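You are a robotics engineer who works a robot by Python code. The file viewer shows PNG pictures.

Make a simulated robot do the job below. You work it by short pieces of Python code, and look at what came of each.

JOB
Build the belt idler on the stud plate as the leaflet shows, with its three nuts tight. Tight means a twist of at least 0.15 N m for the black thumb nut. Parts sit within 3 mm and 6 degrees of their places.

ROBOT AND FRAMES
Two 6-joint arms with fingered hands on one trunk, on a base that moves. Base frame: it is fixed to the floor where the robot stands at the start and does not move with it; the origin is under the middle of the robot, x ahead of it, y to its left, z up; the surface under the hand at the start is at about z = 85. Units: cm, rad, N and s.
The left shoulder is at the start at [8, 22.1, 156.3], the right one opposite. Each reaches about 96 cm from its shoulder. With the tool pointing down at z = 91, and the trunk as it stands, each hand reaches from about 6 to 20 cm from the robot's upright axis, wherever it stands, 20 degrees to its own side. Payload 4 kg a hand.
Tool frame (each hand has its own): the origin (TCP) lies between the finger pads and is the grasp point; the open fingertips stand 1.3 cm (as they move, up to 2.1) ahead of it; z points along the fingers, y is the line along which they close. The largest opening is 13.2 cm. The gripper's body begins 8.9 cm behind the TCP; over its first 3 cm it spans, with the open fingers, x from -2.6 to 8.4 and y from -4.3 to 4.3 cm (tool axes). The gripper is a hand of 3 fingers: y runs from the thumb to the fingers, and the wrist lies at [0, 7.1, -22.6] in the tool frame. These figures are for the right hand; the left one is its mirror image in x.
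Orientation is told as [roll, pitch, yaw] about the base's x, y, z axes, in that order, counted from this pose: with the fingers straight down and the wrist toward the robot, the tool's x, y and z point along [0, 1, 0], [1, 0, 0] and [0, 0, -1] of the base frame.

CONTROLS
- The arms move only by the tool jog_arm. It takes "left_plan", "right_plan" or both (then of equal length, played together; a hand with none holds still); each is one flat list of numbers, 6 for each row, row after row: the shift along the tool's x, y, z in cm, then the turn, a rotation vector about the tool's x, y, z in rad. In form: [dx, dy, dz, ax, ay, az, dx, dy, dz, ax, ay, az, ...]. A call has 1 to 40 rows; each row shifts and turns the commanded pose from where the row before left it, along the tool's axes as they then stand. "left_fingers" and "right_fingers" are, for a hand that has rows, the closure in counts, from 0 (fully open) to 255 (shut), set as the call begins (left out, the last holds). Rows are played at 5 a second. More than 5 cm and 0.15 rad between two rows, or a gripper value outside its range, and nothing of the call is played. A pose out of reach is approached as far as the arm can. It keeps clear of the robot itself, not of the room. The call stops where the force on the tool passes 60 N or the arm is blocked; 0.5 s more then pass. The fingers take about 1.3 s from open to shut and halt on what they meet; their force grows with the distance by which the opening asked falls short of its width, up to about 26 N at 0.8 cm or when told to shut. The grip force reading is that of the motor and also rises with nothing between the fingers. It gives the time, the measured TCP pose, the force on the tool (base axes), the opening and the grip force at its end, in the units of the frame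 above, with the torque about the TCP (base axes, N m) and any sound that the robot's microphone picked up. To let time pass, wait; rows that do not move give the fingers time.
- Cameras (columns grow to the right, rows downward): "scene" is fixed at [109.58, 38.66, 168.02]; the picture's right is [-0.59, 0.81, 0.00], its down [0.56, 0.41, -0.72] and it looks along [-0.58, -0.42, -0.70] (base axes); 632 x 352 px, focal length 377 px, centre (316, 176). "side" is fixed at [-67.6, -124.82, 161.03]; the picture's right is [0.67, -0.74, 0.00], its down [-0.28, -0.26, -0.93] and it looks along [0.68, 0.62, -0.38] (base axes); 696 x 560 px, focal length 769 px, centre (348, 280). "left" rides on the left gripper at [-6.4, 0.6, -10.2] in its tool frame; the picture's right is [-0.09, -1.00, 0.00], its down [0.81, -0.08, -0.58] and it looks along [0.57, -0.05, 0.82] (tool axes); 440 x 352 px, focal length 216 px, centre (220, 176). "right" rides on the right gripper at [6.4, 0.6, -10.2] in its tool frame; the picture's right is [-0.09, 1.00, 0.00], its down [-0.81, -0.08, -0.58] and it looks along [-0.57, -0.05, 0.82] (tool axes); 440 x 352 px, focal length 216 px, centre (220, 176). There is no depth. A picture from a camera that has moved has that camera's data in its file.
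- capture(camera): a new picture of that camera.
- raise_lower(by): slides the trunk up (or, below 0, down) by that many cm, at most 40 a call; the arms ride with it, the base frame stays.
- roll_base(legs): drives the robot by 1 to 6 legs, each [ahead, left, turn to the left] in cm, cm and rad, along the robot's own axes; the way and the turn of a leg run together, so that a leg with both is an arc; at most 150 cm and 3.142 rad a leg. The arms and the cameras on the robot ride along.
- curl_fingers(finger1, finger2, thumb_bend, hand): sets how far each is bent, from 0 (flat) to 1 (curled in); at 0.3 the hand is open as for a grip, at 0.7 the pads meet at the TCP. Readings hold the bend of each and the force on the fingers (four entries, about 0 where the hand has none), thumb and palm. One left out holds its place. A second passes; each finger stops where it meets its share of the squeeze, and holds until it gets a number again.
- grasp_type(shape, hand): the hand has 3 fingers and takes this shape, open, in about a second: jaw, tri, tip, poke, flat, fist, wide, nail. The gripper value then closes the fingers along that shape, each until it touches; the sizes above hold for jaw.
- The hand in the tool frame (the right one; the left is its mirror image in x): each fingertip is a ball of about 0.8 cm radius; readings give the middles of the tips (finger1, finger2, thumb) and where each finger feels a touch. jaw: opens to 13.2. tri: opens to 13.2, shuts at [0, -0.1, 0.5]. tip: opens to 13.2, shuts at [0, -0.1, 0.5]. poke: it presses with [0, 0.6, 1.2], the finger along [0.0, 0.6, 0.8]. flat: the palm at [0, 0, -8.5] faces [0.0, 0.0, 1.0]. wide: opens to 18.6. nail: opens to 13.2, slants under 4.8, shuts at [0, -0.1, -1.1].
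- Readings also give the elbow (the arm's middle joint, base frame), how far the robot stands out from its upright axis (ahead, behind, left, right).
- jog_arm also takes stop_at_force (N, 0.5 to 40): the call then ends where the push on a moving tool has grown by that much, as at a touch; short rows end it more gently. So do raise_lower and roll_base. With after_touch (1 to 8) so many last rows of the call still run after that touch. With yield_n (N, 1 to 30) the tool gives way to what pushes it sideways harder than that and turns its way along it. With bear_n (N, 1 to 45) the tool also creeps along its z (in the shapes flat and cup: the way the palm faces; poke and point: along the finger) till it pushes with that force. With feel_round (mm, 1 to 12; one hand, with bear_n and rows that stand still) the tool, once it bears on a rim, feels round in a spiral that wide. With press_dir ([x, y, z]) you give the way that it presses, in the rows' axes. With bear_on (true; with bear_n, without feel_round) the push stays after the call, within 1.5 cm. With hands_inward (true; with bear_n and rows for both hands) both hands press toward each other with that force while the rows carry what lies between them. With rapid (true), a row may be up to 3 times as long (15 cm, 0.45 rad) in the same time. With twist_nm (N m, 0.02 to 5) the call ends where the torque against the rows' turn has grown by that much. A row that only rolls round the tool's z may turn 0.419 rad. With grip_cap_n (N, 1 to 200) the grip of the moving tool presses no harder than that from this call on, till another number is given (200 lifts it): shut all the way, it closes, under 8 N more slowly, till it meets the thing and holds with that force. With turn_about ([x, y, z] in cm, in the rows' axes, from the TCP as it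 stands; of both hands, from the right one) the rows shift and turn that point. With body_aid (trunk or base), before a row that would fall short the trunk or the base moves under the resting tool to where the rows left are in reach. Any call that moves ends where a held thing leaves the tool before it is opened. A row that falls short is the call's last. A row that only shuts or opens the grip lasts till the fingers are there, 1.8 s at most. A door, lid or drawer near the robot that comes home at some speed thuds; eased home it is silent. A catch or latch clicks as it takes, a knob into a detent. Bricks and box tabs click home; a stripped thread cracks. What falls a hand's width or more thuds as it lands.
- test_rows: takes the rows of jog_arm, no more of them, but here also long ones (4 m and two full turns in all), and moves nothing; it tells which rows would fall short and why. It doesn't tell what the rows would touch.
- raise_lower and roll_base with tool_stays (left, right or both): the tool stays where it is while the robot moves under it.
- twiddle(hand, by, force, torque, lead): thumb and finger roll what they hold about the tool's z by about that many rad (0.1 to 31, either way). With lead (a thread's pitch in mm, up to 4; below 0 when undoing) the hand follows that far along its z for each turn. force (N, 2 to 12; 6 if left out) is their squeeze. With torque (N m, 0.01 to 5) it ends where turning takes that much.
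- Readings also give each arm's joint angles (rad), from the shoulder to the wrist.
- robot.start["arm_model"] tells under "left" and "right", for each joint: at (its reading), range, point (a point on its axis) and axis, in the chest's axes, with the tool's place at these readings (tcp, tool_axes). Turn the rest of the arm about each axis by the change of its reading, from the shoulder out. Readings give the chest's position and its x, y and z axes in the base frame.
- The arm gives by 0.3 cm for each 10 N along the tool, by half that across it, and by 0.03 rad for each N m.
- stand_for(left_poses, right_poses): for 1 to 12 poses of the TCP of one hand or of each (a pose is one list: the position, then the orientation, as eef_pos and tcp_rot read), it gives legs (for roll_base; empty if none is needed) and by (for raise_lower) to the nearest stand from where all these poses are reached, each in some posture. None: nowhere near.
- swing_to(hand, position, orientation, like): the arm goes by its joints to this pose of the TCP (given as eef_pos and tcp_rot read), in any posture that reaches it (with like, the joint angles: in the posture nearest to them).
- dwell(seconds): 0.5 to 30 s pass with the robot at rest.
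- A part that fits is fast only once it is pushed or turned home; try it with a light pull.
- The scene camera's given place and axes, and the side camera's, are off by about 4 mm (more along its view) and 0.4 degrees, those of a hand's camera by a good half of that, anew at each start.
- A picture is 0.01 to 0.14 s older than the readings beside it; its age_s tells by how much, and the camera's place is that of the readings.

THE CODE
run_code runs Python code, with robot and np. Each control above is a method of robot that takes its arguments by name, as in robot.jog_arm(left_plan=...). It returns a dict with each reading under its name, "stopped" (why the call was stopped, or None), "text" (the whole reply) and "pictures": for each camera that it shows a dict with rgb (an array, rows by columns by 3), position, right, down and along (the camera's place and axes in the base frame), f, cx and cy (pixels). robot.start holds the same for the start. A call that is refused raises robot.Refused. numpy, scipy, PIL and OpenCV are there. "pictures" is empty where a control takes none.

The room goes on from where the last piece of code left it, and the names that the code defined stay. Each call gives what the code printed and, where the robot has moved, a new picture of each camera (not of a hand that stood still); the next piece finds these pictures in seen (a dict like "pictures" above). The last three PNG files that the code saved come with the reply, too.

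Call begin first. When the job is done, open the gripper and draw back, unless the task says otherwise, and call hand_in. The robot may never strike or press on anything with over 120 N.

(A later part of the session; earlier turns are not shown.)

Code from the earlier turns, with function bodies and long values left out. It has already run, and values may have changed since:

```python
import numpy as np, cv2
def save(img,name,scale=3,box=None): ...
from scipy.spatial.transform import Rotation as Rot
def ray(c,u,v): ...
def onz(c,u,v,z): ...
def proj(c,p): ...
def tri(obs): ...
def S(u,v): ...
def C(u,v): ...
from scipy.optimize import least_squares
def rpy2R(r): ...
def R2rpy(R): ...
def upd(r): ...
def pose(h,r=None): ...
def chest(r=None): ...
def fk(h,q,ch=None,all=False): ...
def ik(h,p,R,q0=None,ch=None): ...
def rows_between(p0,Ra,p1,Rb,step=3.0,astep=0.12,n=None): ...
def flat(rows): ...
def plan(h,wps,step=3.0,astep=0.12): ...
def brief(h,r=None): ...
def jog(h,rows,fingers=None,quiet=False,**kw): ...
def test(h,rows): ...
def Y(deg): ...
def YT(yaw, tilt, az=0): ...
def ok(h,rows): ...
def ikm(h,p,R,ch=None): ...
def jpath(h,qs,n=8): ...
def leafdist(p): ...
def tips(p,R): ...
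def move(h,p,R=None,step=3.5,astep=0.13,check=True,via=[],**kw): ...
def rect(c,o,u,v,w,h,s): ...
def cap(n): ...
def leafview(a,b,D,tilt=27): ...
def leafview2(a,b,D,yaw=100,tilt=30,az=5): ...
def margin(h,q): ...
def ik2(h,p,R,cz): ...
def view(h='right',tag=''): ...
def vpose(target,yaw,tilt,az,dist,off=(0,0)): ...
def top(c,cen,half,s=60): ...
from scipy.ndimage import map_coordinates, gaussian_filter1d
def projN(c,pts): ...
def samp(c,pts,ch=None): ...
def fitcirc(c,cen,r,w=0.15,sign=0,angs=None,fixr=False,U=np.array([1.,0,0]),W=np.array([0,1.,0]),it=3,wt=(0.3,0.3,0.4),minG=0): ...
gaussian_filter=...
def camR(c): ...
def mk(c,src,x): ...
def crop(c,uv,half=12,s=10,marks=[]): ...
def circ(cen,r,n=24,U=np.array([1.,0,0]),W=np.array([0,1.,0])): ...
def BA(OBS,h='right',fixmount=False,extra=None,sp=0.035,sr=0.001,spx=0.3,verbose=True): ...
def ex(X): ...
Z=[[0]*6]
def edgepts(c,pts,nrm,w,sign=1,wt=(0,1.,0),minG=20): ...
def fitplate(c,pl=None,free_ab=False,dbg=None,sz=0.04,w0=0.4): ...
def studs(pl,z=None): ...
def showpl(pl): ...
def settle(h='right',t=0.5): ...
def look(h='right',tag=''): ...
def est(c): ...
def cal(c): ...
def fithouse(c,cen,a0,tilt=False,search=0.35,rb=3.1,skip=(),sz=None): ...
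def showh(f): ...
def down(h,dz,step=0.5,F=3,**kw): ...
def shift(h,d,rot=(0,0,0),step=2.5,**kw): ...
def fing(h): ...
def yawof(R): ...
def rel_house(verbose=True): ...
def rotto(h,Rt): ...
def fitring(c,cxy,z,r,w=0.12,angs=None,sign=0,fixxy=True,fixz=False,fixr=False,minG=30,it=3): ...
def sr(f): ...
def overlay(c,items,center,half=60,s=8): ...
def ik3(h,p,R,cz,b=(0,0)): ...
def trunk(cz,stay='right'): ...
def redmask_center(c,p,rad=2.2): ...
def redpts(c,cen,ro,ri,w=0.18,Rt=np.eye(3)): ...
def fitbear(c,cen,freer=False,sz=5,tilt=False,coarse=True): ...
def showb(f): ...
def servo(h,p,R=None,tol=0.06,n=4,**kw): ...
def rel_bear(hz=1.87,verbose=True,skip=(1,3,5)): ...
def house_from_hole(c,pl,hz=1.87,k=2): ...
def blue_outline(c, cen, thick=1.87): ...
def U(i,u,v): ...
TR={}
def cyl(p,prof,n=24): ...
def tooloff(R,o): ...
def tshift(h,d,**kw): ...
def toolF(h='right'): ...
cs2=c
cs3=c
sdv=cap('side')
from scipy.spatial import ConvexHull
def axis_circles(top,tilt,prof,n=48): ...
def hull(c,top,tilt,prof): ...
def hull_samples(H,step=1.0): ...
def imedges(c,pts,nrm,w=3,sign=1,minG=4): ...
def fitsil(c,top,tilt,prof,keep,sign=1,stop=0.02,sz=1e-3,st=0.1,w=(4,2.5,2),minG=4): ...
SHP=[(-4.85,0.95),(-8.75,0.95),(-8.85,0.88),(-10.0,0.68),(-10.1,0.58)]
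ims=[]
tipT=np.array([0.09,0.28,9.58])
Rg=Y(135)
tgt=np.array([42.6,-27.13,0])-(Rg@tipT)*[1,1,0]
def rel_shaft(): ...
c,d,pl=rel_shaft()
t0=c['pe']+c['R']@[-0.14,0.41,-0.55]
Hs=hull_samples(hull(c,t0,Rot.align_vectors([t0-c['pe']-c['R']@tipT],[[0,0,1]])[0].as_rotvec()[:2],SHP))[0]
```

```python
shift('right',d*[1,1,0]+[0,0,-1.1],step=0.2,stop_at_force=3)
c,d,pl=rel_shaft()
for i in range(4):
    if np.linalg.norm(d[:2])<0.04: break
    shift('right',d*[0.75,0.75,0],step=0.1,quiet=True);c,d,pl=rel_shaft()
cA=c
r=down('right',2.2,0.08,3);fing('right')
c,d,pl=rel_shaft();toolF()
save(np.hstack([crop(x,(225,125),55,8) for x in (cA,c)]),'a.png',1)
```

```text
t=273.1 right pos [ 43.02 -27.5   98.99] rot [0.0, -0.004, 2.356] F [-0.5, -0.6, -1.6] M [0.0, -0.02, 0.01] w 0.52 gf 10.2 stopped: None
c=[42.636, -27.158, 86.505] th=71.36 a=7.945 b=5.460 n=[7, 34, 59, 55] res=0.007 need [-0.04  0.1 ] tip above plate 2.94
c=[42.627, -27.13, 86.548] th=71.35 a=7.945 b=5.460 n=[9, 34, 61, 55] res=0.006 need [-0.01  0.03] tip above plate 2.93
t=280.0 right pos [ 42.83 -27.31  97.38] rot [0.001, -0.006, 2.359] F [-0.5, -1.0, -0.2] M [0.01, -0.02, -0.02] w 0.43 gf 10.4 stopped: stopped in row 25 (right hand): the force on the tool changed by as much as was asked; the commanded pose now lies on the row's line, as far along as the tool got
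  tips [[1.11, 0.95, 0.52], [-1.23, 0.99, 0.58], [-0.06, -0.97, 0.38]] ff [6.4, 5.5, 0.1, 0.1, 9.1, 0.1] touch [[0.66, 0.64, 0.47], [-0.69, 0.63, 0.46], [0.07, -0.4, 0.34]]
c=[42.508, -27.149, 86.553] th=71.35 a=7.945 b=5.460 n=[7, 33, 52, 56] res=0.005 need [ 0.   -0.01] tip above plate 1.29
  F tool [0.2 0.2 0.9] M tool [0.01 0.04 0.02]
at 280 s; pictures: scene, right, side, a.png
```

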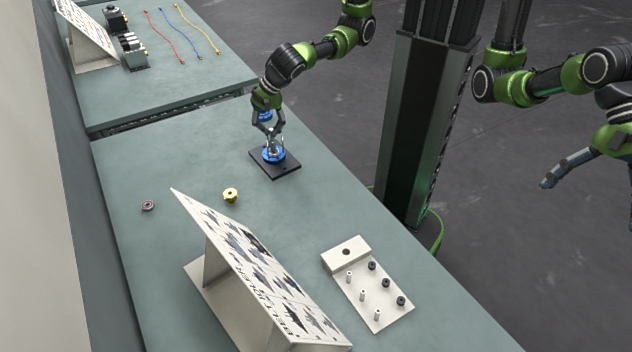

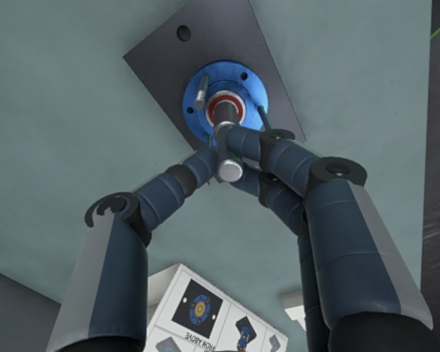

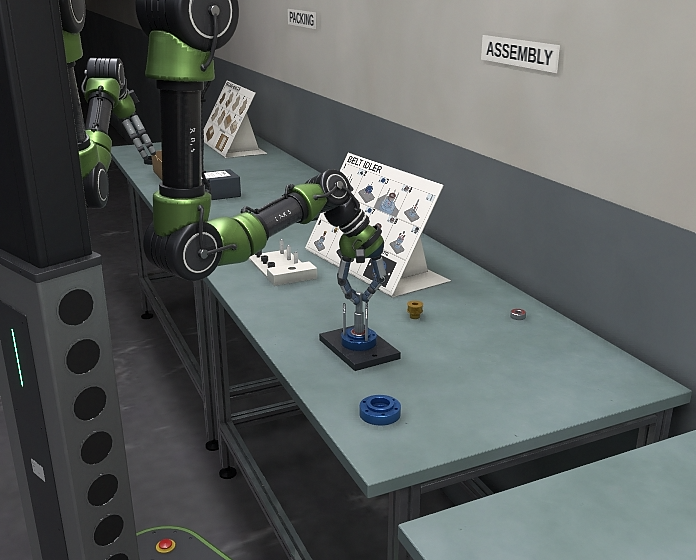

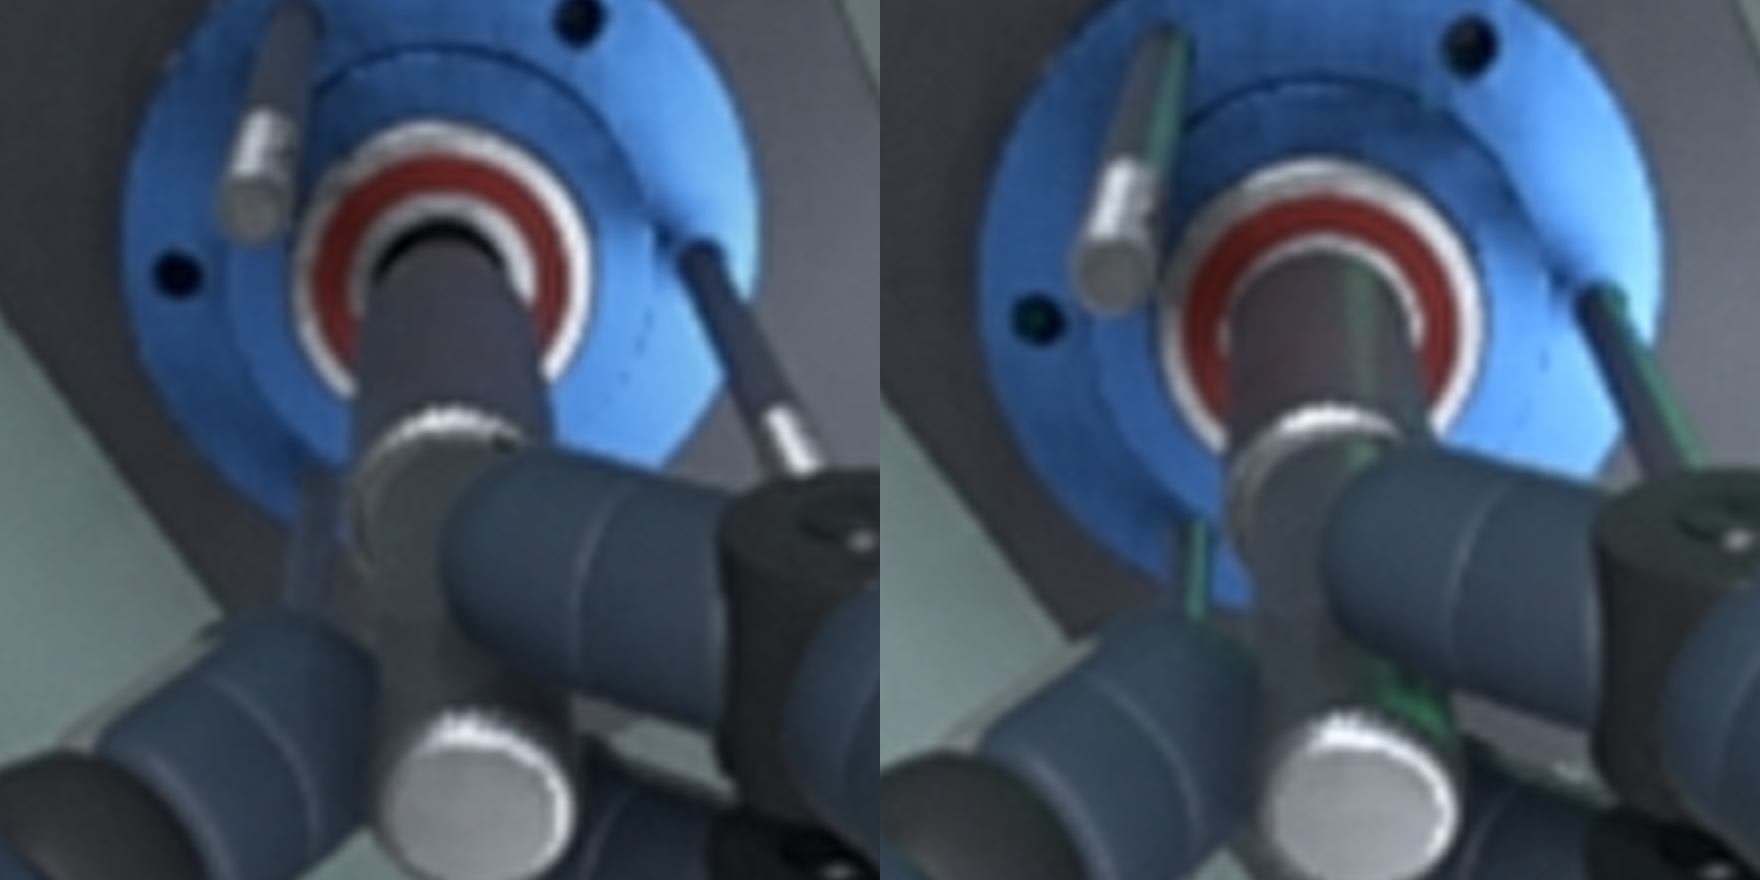

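```python
jog('right',Z*8,bear_n=6);c,d,pl=rel_shaft();toolF()
shift('right',[0,0,0.15])
jog('right',Z*4,fingers=180)
shift('right',[0,0,4],step=0.8,stop_at_force=4)
c=look();pl=fitplate(c);print(showpl(pl))
save(crop(c,(225,125),55,8,[(projN(c,circ(pl['c']+[0,0,11.4],0.58,24)),(255,0,0))]),'a.png',1)
sdv=cap('side');save(crop(sdv,projN(sdv,[42.6,-27.1,92]),45,10),'b.png',1)
yaws=[90,105,120,135,150,160,170,180,195,210]
for b in((0,0),(5,14),(7,20)):
  for n,p in(('sp3',(70.6,26.9,90)),('sp3hi',(70.6,26.9,97)),('n3',(64.3,30,87.5)),('sp1',(66.5,17,90))):
    for cz in(155,146,138):
        o=[ik3('right',p,Y(y),cz,b) for y in yaws]
        print(b,f'{n:8s}',cz,' '.join(f"{x[0]:5.2f}" for x in o),o[5][1])
yaws=[41,70,101,131,161,191,221,251,281]
for b in((0,0),(5,14),(7,20)):
  for n,p in(('A',(41.6,-30,100)),('B',(45.6,-26.5,100)),('C',(40.6,-24.8,100)),('Clo',(40.6,-24.8,92))):
        print(b,f'{n:8s}',' '.join(f"{ik3('right',p,Y(y),156,b)[0]:5.2f}" for y in yaws))
```

```text
t=282.2 right pos [ 42.87 -27.28  97.34] rot [0.002, -0.006, 2.356] F [-1.2, -1.6, 3.9] M [-0.01, 0.04, 0.0] w 0.44 gf 9.3 stopped: None
c=[42.501, -27.131, 86.547] th=71.36 a=7.945 b=5.460 n=[7, 32, 51, 57] res=0.007 need [-0.05 -0.03] tip above plate 1.25
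  F tool [ 1.1 -0.8 -3.5] M tool [-0.01  0.04  0.  ]
t=283.0 right pos [ 42.87 -27.29  97.34] rot [0.002, -0.006, 2.356] F [-1.1, 0.0, 3.6] M [0.03, 0.02, 0.0] w 0.44 gf 10.5 stopped: None
t=285.4 right pos [ 42.97 -27.33  97.25] rot [0.002, -0.006, 2.356] F [0.2, -0.3, -0.2] M [-0.02, 0.0, 0.02] w 3.85 gf 0.2 stopped: None
t=287.7 right pos [ 42.94 -27.28 101.2 ] rot [0.002, -0.006, 2.356] F [-0.6, -0.2, -0.2] M [-0.01, -0.02, 0.0] w 3.85 gf 0.0 stopped: None
c=[42.571, -27.146, 86.58] th=71.31 a=7.945 b=5.460 n=[26, 34, 56, 70] res=0.011
(0, 0) sp3      155 -1.00 -1.00 -1.00 -1.00 -1.00 -1.00 -1.00 -1.00 -1.00 -1.00 None
(0, 0) sp3      146 -1.00 -1.00 -1.00 -1.00 -1.00 -1.00 -1.00 -1.00 -1.00 -1.00 None
(0, 0) sp3      138 -1.00 -1.00 -1.00 -1.00 -1.00 -1.00 -1.00 -1.00 -1.00 -1.00 None
(0, 0) sp3hi    155 -1.00 -1.00 -1.00 -1.00 -1.00 -1.00 -1.00 -1.00 -1.00 -1.00 None
(0, 0) sp3hi    146 -1.00 -1.00 -1.00 -1.00 -1.00 -1.00 -1.00 -1.00 -1.00 -1.00 None
(0, 0) sp3hi    138 -1.00 -1.00 -1.00 -1.00 -1.00 -1.00 -1.00 -1.00 -1.00 -1.00 None
(0, 0) n3       155 -1.00 -1.00 -1.00 -1.00 -1.00 -1.00 -1.00 -1.00 -1.00 -1.00 None
(0, 0) n3       146 -1.00 -1.00 -1.00 -1.00 -1.00 -1.00 -1.00 -1.00 -1.00 -1.00 None
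(0, 0) n3       138 -1.00 -1.00 -1.00 -1.00 -1.00 -1.00 -1.00 -1.00 -1.00 -1.00 None
(0, 0) sp1      155 -1.00 -1.00 -1.00 -1.00 -1.00 -1.00 -1.00 -1.00 -1.00 -1.00 None
(0, 0) sp1      146 -1.00 -1.00 -1.00 -1.00 -1.00 -1.00 -1.00 -1.00  0.06 -1.00 None
(0, 0) sp1      138 -1.00 -1.00 -1.00 -1.00 -1.00  0.28  0.42  0.50  0.30 -1.00 [ 33.43  -1.56 119.33]
(5, 14) sp3      155 -1.00 -1.00 -1.00 -1.00 -1.00 -1.00 -1.00 -1.00 -1.00 -1.00 None
(5, 14) sp3      146 -1.00 -1.00 -1.00 -1.00 -1.00  0.20  0.35  0.44  0.30 -1.00 [ 37.91  10.37 124.68]
(5, 14) sp3      138 -1.00 -1.00 -1.00  0.33  0.53  0.62  0.70  0.53  0.22 -1.00 [ 36.16   9.07 113.81]
(5, 14) sp3hi    155 -1.00 -1.00 -1.00 -1.00 -1.00 -1.00  0.17  0.31  0.33 -1.00 None
(5, 14) sp3hi    146 -1.00 -1.00 -1.00  0.27  0.49  0.59  0.66  0.54  0.22 -1.00 [ 36.2    9.1  121.88]
(5, 14) sp3hi    138 -1.00 -1.00  0.30  0.40  0.51  0.58  0.63  0.45  0.17 -1.00 [ 36.48   9.29 114.28]
(5, 14) n3       155 -1.00 -1.00 -1.00 -1.00 -1.00 -1.00 -1.00 -1.00 -1.00 -1.00 None
(5, 14) n3       146 -1.00 -1.00 -1.00 -1.00  0.28  0.42  0.52  0.59  0.42  0.03 [ 33.21  10.42 120.18]
(5, 14) n3       138 -1.00 -1.00  0.33  0.47  0.58  0.67  0.75  0.63  0.33  0.00 [ 32.09   9.39 110.66]
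(5, 14) sp1      155 -1.00 -1.00 -1.00  0.28  0.47  0.55  0.61  0.58  0.16  0.02 [ 31.97   3.21 124.55]
(5, 14) sp1      146  0.26  0.34  0.45  0.58  0.72  0.81  0.64  0.43  0.10 -1.00 [ 30.14   2.13 114.12]
(5, 14) sp1      138  0.02  0.14  0.27  0.40  0.53  0.61  0.53  0.35  0.06 -1.00 [ 30.59   2.39 106.44]
(7, 20) sp3      155 -1.00 -1.00 -1.00 -1.00 -1.00  0.01  0.25  0.35  0.27 -1.00 [ 40.02  14.13 132.07]
(7, 20) sp3      146 -1.00 -1.00  0.28  0.49  0.63  0.71  0.72  0.51  0.16 -1.00 [ 35.17  11.01 117.08]
(7, 20) sp3      138  0.15  0.22  0.33  0.45  0.58  0.66  0.60  0.42  0.12 -1.00 [ 35.08  10.94 108.98]
(7, 20) sp3hi    155 -1.00 -1.00 -1.00  0.37  0.54  0.62  0.69  0.54  0.18 -1.00 [ 35.5   11.22 126.41]
(7, 20) sp3hi    146  0.18  0.24  0.35  0.47  0.60  0.68  0.61  0.43  0.12 -1.00 [ 35.01  10.9  116.91]
(7, 20) sp3hi    138 -1.00  0.06  0.18  0.31  0.43  0.51  0.52  0.35  0.09 -1.00 [ 36.07  11.57 109.99]
(7, 20) n3       155 -1.00 -1.00 -1.00 -1.00  0.13  0.32  0.42  0.49  0.44 -1.00 [ 34.1   13.54 126.59]
(7, 20) n3       146 -1.00  0.28  0.45  0.57  0.70  0.79  0.83  0.63  0.30 -1.00 [ 31.05  11.07 114.6 ]
(7, 20) n3       138  0.02  0.12  0.24  0.38  0.51  0.60  0.68  0.52  0.23 -1.00 [ 30.96  10.99 106.53]
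(7, 20) sp1      155  0.15  0.40  0.56  0.68  0.78  0.83  0.66  0.42  0.01  0.14 [ 29.75   5.15 121.17]
(7, 20) sp1      146  0.15  0.27  0.41  0.56  0.70  0.71  0.52  0.31 -1.00  0.09 [ 28.77   4.68 111.66]
(7, 20) sp1      138 -1.00  0.10  0.24  0.38  0.51  0.59  0.43  0.25 -1.00  0.05 [ 29.71   5.12 104.15]
(0, 0) A        -1.00  0.06  0.40  0.54 -1.00  0.42  0.52  0.19 -1.00
(0, 0) B        -1.00  0.01  0.34  0.64  0.14  0.27  0.60  0.28 -1.00
(0, 0) C        -1.00 -1.00  0.30  0.52  0.20  0.25  0.52  0.28 -1.00
(0, 0) Clo      -1.00  0.15  0.48  0.75  0.26  0.32  0.76  0.45  0.14
(5, 14) A         0.02  0.33  0.59  0.13  0.29  0.59  0.26 -1.00 -1.00
(5, 14) B        -1.00  0.25  0.59  0.30  0.11  0.62  0.35  0.03 -1.00
(5, 14) C        -1.00  0.25  0.52  0.28  0.17  0.50  0.32 -1.00 -1.00
(5, 14) Clo       0.12  0.43  0.75  0.36  0.22  0.74  0.49  0.17 -1.00
(7, 20) A         0.13  0.44  0.56 -1.00  0.47  0.50  0.18 -1.00 -1.00
(7, 20) B         0.05  0.36  0.67  0.10  0.31  0.59  0.26 -1.00 -1.00
(7, 20) C         0.05  0.37  0.54  0.03  0.39  0.54  0.21 -1.00 -1.00
(7, 20) Clo       0.23  0.55  0.77  0.07  0.48  0.73  0.38  0.09 -1.00
at 288 s; pictures: scene, right, side, a.png, b.png
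```

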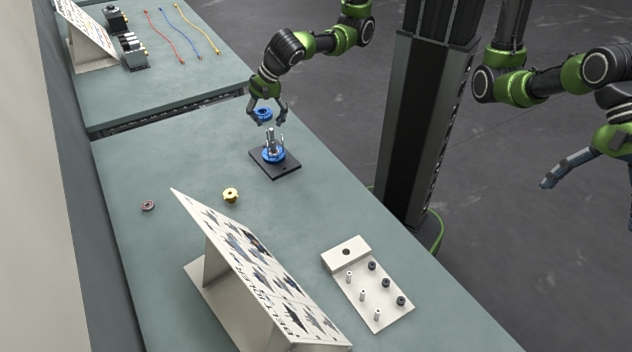

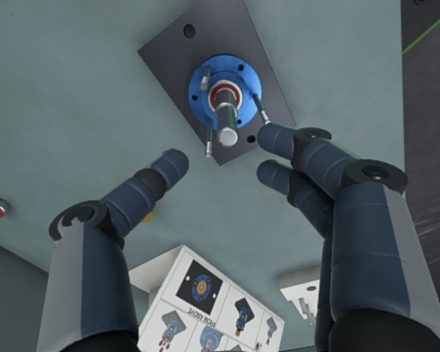

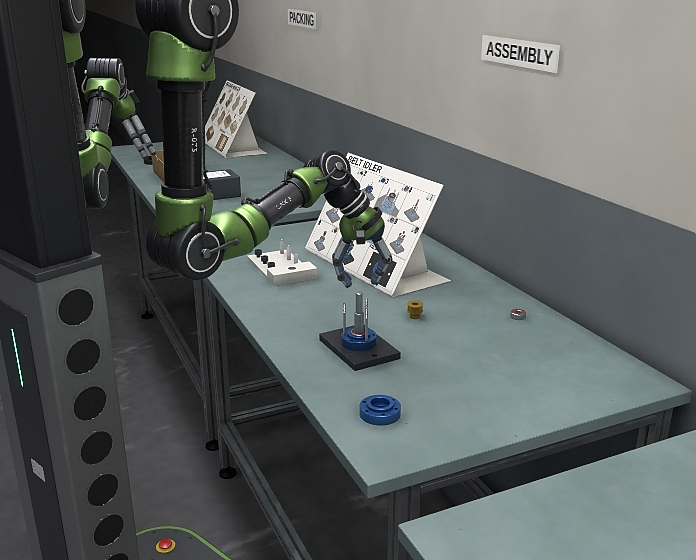

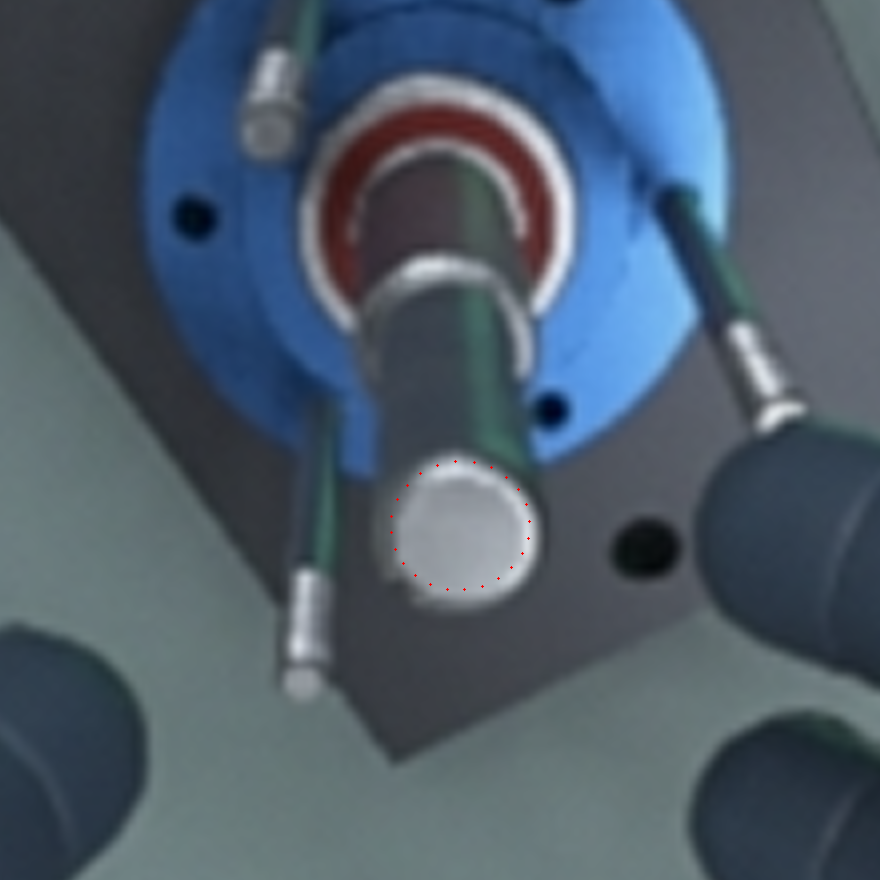

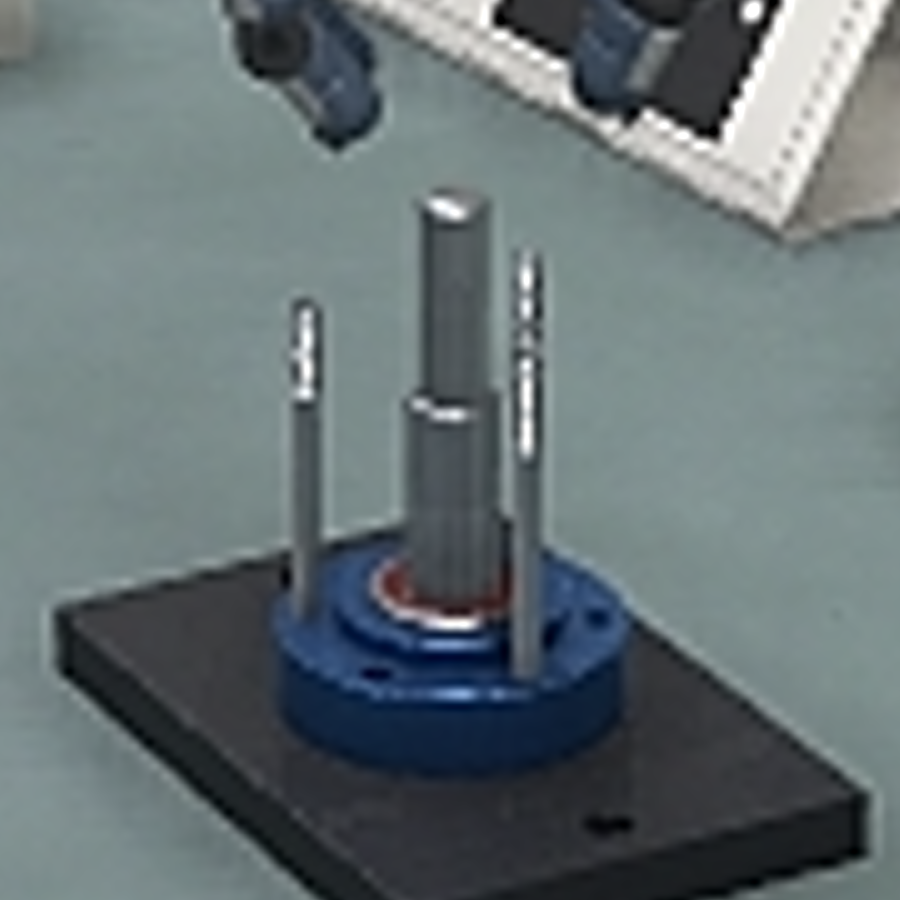

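```python
move('right',[47,-12,103],Y(140),via=[([43,-26,104],None)])
r=upd(robot.roll_base(legs=[[6.5,18,0]]));print(r['text'])
```

```text
t=290.1 right pos [ 47.07 -12.   102.98] rot [-0.001, -0.003, 2.436] F [-0.3, -0.2, 0.2] M [-0.02, -0.01, -0.01] w 3.86 gf 0.1 stopped: None
time: 292.6
left_eef_pos: [50.98, 69.71, 118.04]
left_tcp_rot: [0.395, 0.179, -1.965]
left_wrist_force: [0.2, 0.2, -0.2]
left_moment: [-0.01, -0.02, -0.01]
left_gripper_width: 13.19
left_finger_force: 0.0
left_shape: jaw
left_bend: [0.3, 0.3, 0.3]
left_finger forces: [0.1, 0.0, 0.1, 0.0, 0.0, 0.1]
left_fingertips: [[-1.18, 7.3, 0.48], [1.22, 7.41, 0.44], [0.04, -7.46, 0.42]]
left_joint angles: [0.759, 0.044, 0.0, 2.244, -0.035, -1.337, -2.625]
left_elbow: [18.52, 43.72, 117.85]
right_eef_pos: [53.41, 5.79, 102.99]
right_tcp_rot: [-0.003, -0.007, 2.441]
right_wrist_force: [0.8, -0.2, -1.2]
right_moment: [0.0, -0.01, 0.01]
right_gripper_width: 3.86
right_finger_force: 0.2
right_shape: jaw
right_bend: [0.58, 0.58, 0.58]
right_finger forces: [0.0, 0.1, 0.0, 0.1, 0.1, 0.0]
right_fingertips: [[1.18, 2.64, 0.62], [-1.18, 2.71, 0.48], [0.08, -2.77, 0.4]]
right_joint angles: [-0.405, -0.019, 0.0, 1.941, -0.607, -1.566, -2.14]
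right_elbow: [17.33, -2.9, 117.6]
trunk travel left (down, up): [-80.3, 3.7]
robot x, y, heading: [6.21, 17.95, 0.0]
stands out: [53.0, 29.0, 60.0, 31.5]
chest position: [6.57, 17.83, 155.04]
chest axes: [[1.0, 0.0036, -0.0013], [-0.0036, 1.0, 0.0], [0.0013, 0.0, 1.0]]
at 293 s; pictures: scene, right, left, side
```

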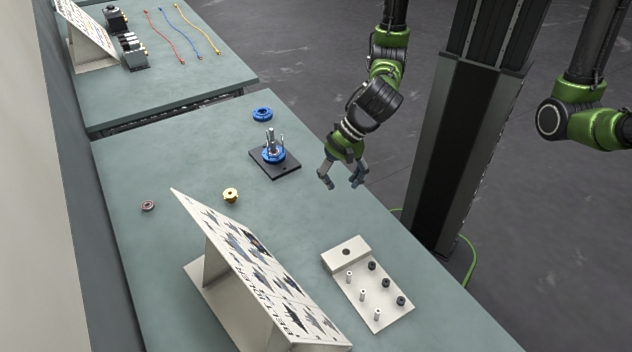

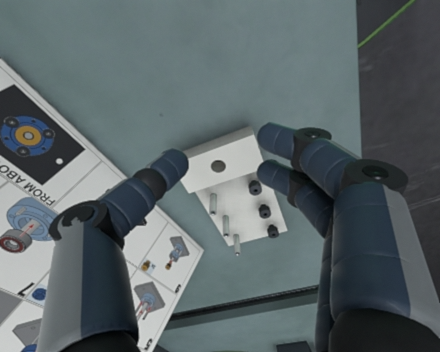

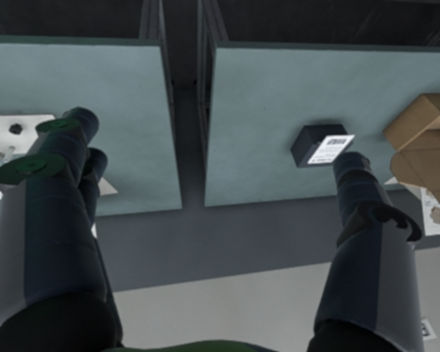

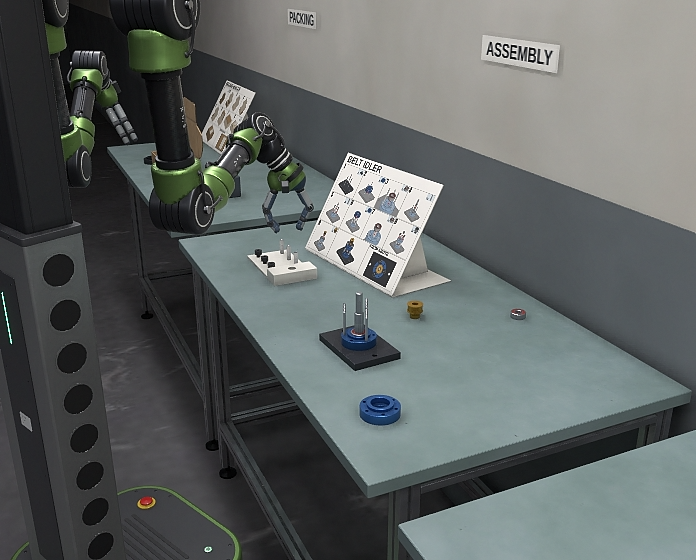

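```python
trunk(150)
sp=TR['sp1']
Rg=Y(157.5)
move('right',[sp[0],sp[1],92.5],Rg,via=[([62,13,98],Rg)],fingers=150)
ca=look(tag='sp1')
move('right',np.array([sp[0],sp[1],92.0])+Rg@[-3.5,0,0],Rg)
cb=look(tag='sp1')
save(np.hstack([crop(x,projN(x,sp-[0,0,1.5]),35,12,[(projN(x,circ(sp,0.55)),(255,0,0)),(projN(x,circ([sp[0],sp[1],85.85],0.55)),(255,255,0))]) for x in (ca,cb)]),'a.png',1)
```

```text
chest [6.65, 17.95, 150.07] elbow [18.93, -2.35, 112.58] stopped None
t=296.1 right pos [66.63 17.04 92.3 ] rot [0.0, 0.0, 2.743] F [-0.1, -0.3, 0.1] M [-0.01, -0.03, -0.03] w 5.43 gf 0.1 stopped: None
t=297.4 right pos [67.71 20.36 92.2 ] rot [0.002, 0.001, 2.754] F [0.3, -0.4, 0.5] M [0.0, -0.01, 0.01] w 5.43 gf 0.0 stopped: None
at 298 s; pictures: scene, right, left, side, a.png
```

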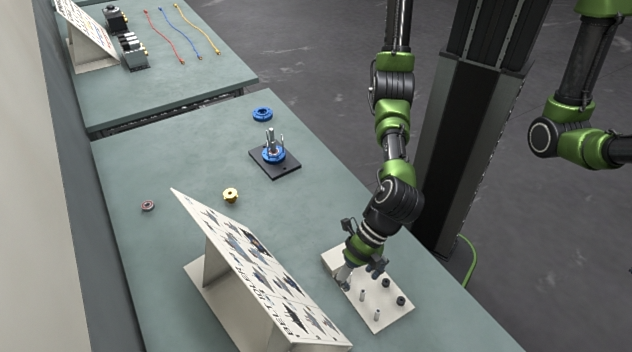

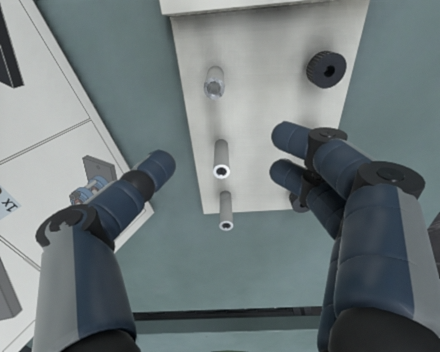

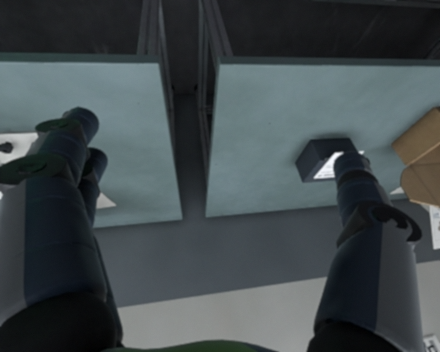

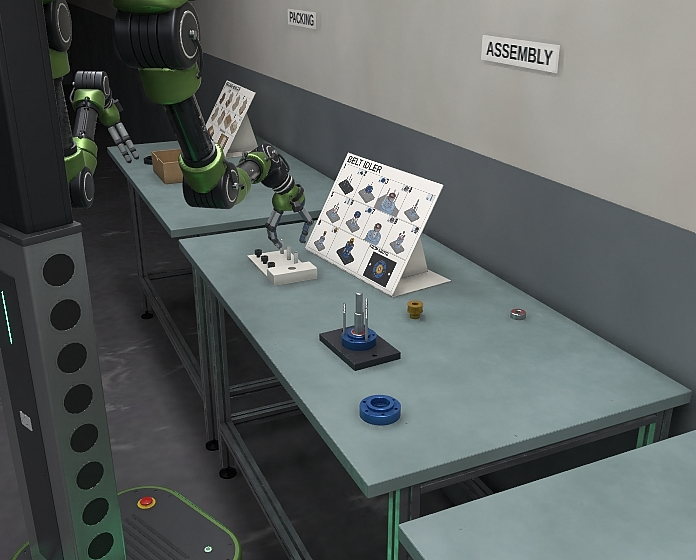

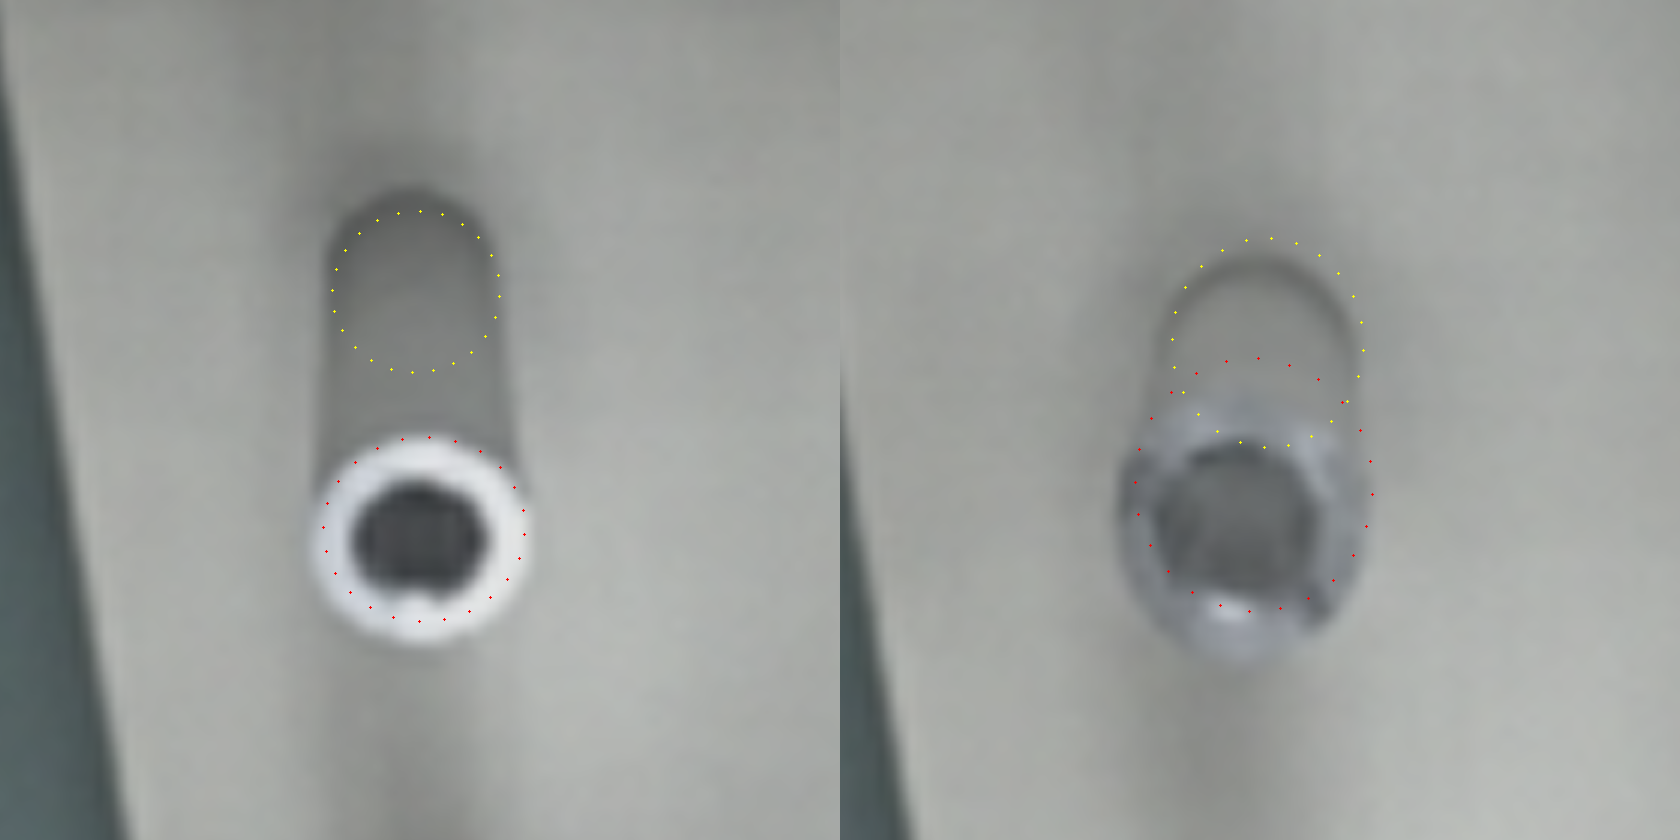

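```python
ZSP=89.6
def fitsp(c,p,z=None,w=0.13,fixr=False):
    z=ZSP if z is None else z
    f=fitring(c,p,z,0.38,w=w,fixxy=False,fixz=True,sign=1,fixr=fixr,minG=60)
    return f
def darkspot(c,p,rad=0.6,s1=6,s2=14):
    n=int(rad/0.025);g=np.arange(-n-24,n+25)*0.025;Xg,Yg=np.meshgrid(g,g)
    I=np.nan_to_num(samp(c,np.array(p)+np.stack([Xg,Yg,0*Xg],-1)).mean(-1))
    L=(gaussian_filter(I,s1)-gaussian_filter(I,s2))[24:-24,24:-24];jj=np.unravel_index(L.argmin(),L.shape)
    return np.array(p)+[g[24+jj[1]],g[24+jj[0]],0]
for z in(89.5,89.6,89.7):
    print(z,sr(fitsp(ca,darkspot(ca,[*sp[:2],z],0.3),z)),sr(fitsp(cb,darkspot(cb,[*sp[:2],z],0.3),z)))
def vservo(fit,p,want,Rg,tol=0.05,n=6,gain=0.8):
    # bring feature p to tool coordinates want
    for i in range(n):
        c=look();f=fit(c,p);p=f['c'];o=c['R'].T@(p-c['pe']);e=o-np.array(want)
        print('  vs',o.round(3),'r',round(f['r'],3),f['inl'],'pe',c['pe'].round(2))
        if np.abs(e[:2]).max()<tol and abs(e[2])<0.15 or i==n-1: break
        if abs(e[2])<0.15: e[2]=0
        shift('right',c['R']@(e*(1 if np.linalg.norm(e)>0.3 else gain)),rotto('right',Rg) if i==0 else (0,0,0),step=0.8,quiet=True)
    return c,f
move('right',np.array([sp[0],sp[1],91.5])-Rg@[0,0.45,0],Rg,fingers=205)
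c,f=vservo(lambda c,p:fitsp(c,darkspot(c,[p[0],p[1],ZSP],0.3)),sp,[0,0.45,-0.3],Rg);cs0=c
jog('right',Z*8,fingers=255,grip_cap_n=5);fing('right')
c=look();toolF();f=fitsp(c,darkspot(c,f['c'],0.3));print(sr(f),c['R'].T@(f['c']-c['pe']));cs1=c
save(np.hstack([crop(x,(228,155),45,9) for x in (cs0,cs1)]),'a.png',1)
```

```text
89.5 c=[66.515, 16.988, 89.5] r=0.368 n=72 inl=63 res=0.005 c=[66.617, 17.072, 89.5] r=0.378 n=72 inl=53 res=0.006
89.6 c=[66.494, 16.944, 89.6] r=0.365 n=72 inl=63 res=0.005 c=[66.604, 17.053, 89.6] r=0.375 n=72 inl=54 res=0.006
89.7 c=[66.473, 16.9, 89.7] r=0.362 n=72 inl=63 res=0.005 c=[66.59, 17.034, 89.7] r=0.372 n=72 inl=54 res=0.006
t=299.0 right pos [66.76 16.75 91.48] rot [0.001, 0.001, 2.754] F [0.2, 0.5, -0.5] M [-0.02, -0.01, 0.0] w 2.84 gf 3.4 stopped: None
  vs [-0.18  0.31  1.86] r 0.359 63 pe [66.74 16.66 91.46]
  vs [-0.03  0.62 -0.32] r 0.367 64 pe [67.07 16.73 89.28]
  vs [ 0.02  0.48 -0.35] r 0.364 63 pe [66.97 16.79 89.25]
t=304.8 right pos [66.97 16.83 89.2 ] rot [0.002, 0.0, 2.743] F [0.0, -0.2, -0.1] M [0.01, -0.02, 0.02] w 0.0 gf 4.8 stopped: None
  tips [[1.2, 0.59, 0.55], [-1.27, 0.92, 0.5], [-0.03, -0.79, 0.27]] ff [2.9, 3.4, 0.0, 0.1, 4.2, 0.0] touch [[0.49, 0.47, 0.45], [-0.59, 0.56, 0.52], [-0.09, -0.07, 0.42]]
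  F tool [0.4 0.1 0.4] M tool [ 0.   -0.02 -0.01]
c=[66.593, 17.188, 89.6] r=0.359 n=72 inl=61 res=0.008 [-0.22  0.5  -0.35]
at 305 s; pictures: scene, right, side, a.png
```

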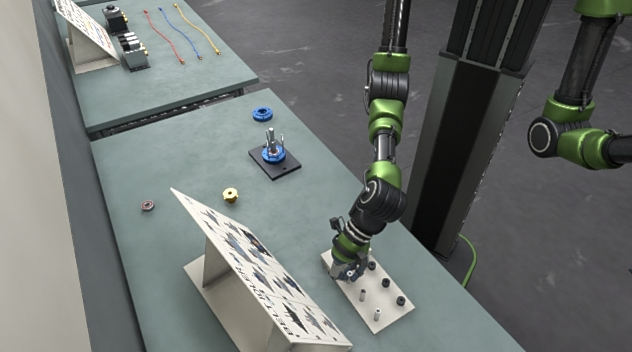

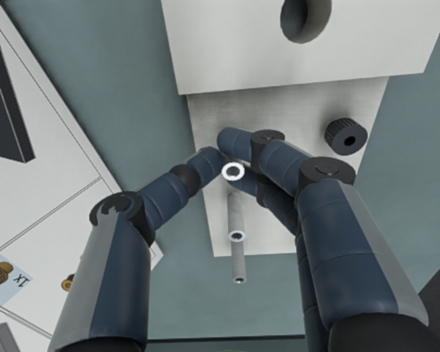

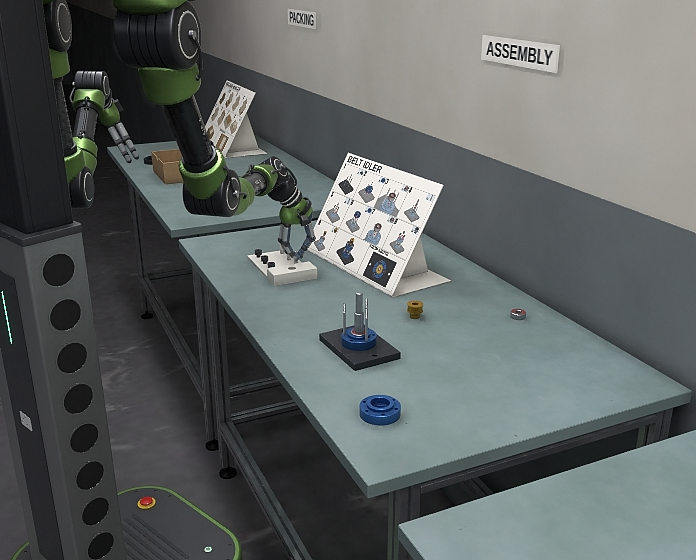

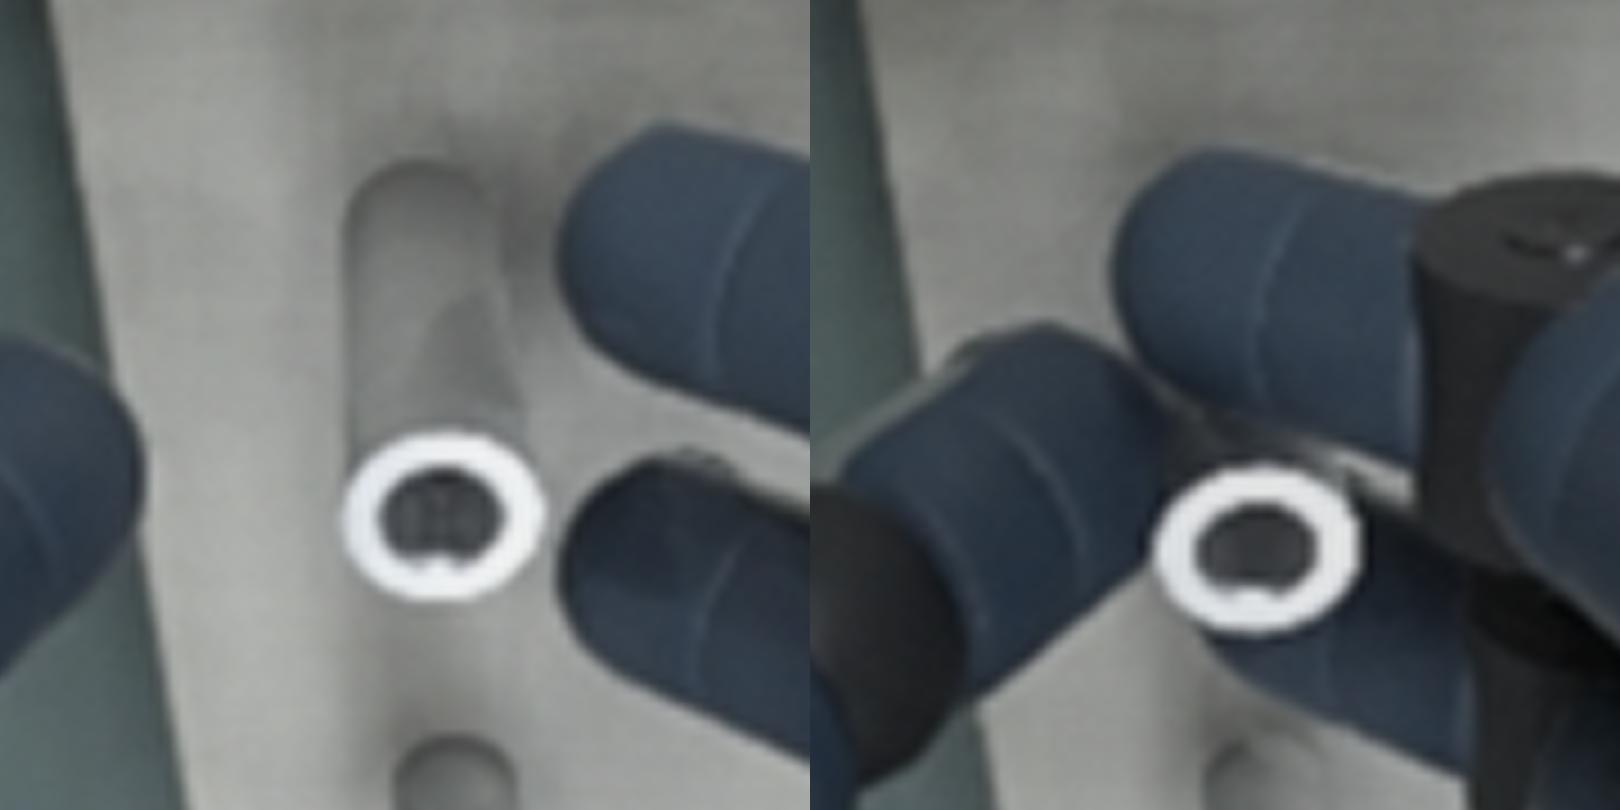

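```python
ZSP=89.78
fsp=lambda c,p:fitsp(c,darkspot(c,[p[0],p[1],ZSP],0.35))
def intool(c,f): return (c['R'].T@(f['c']-c['pe'])).round(3)
print('before',intool(cs0,fsp(cs0,f['c'])),'gripped',intool(cs1,fsp(cs1,f['c'])))
jog('right',Z*4,fingers=220)
c=look();f=fsp(c,f['c']);print('released',intool(c,f),f['c'])
c,f=vservo(fsp,f['c'],[-0.03,0.5,-0.55],Rg,tol=0.04);cs0=c
jog('right',Z*8,fingers=255,grip_cap_n=5);fing('right')
c=look();toolF();f=fsp(c,f['c']);print('gripped',intool(c,f));cs1=c
save(np.hstack([crop(x,(228,155),45,9) for x in (cs0,cs1)]),'a.png',1)
```

```text
before [ 0.13  0.48 -0.53] gripped [-0.1   0.5  -0.53]
t=306.9 right pos [66.98 16.83 89.21] rot [0.002, 0.0, 2.743] F [0.2, -0.2, -0.9] M [0.0, 0.02, 0.01] w 1.95 gf 0.0 stopped: None
released [ 0.12  0.43 -0.52] [66.53 16.85 89.78]
  vs [ 0.12  0.43 -0.53] r 0.356 63 pe [66.97 16.79 89.25]
  vs [-0.03  0.56 -0.5 ] r 0.357 62 pe [67.   16.6  89.28]
  vs [ 0.01  0.42 -0.53] r 0.357 63 pe [66.9  16.63 89.25]
  vs [-0.04  0.51 -0.44] r 0.356 62 pe [66.99 16.66 89.34]
t=313.7 right pos [67.01 16.66 89.36] rot [0.002, 0.0, 2.743] F [-0.2, 0.5, -0.5] M [0.02, -0.01, -0.03] w 0.13 gf 4.9 stopped: None
  tips [[1.19, 0.73, 0.47], [-1.21, 0.65, 0.51], [0.03, -0.97, 0.27]] ff [2.5, 2.3, 0.1, 0.0, 3.5, 0.0] touch [[0.58, 0.42, 0.5], [-0.6, 0.4, 0.56], [-0.07, -0.2, 0.25]]
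  F tool [-0.4  0.4 -0.1] M tool [-0.01  0.02  0.03]
gripped [ 0.01  0.27 -0.44]
at 314 s; pictures: scene, side, a.png
```

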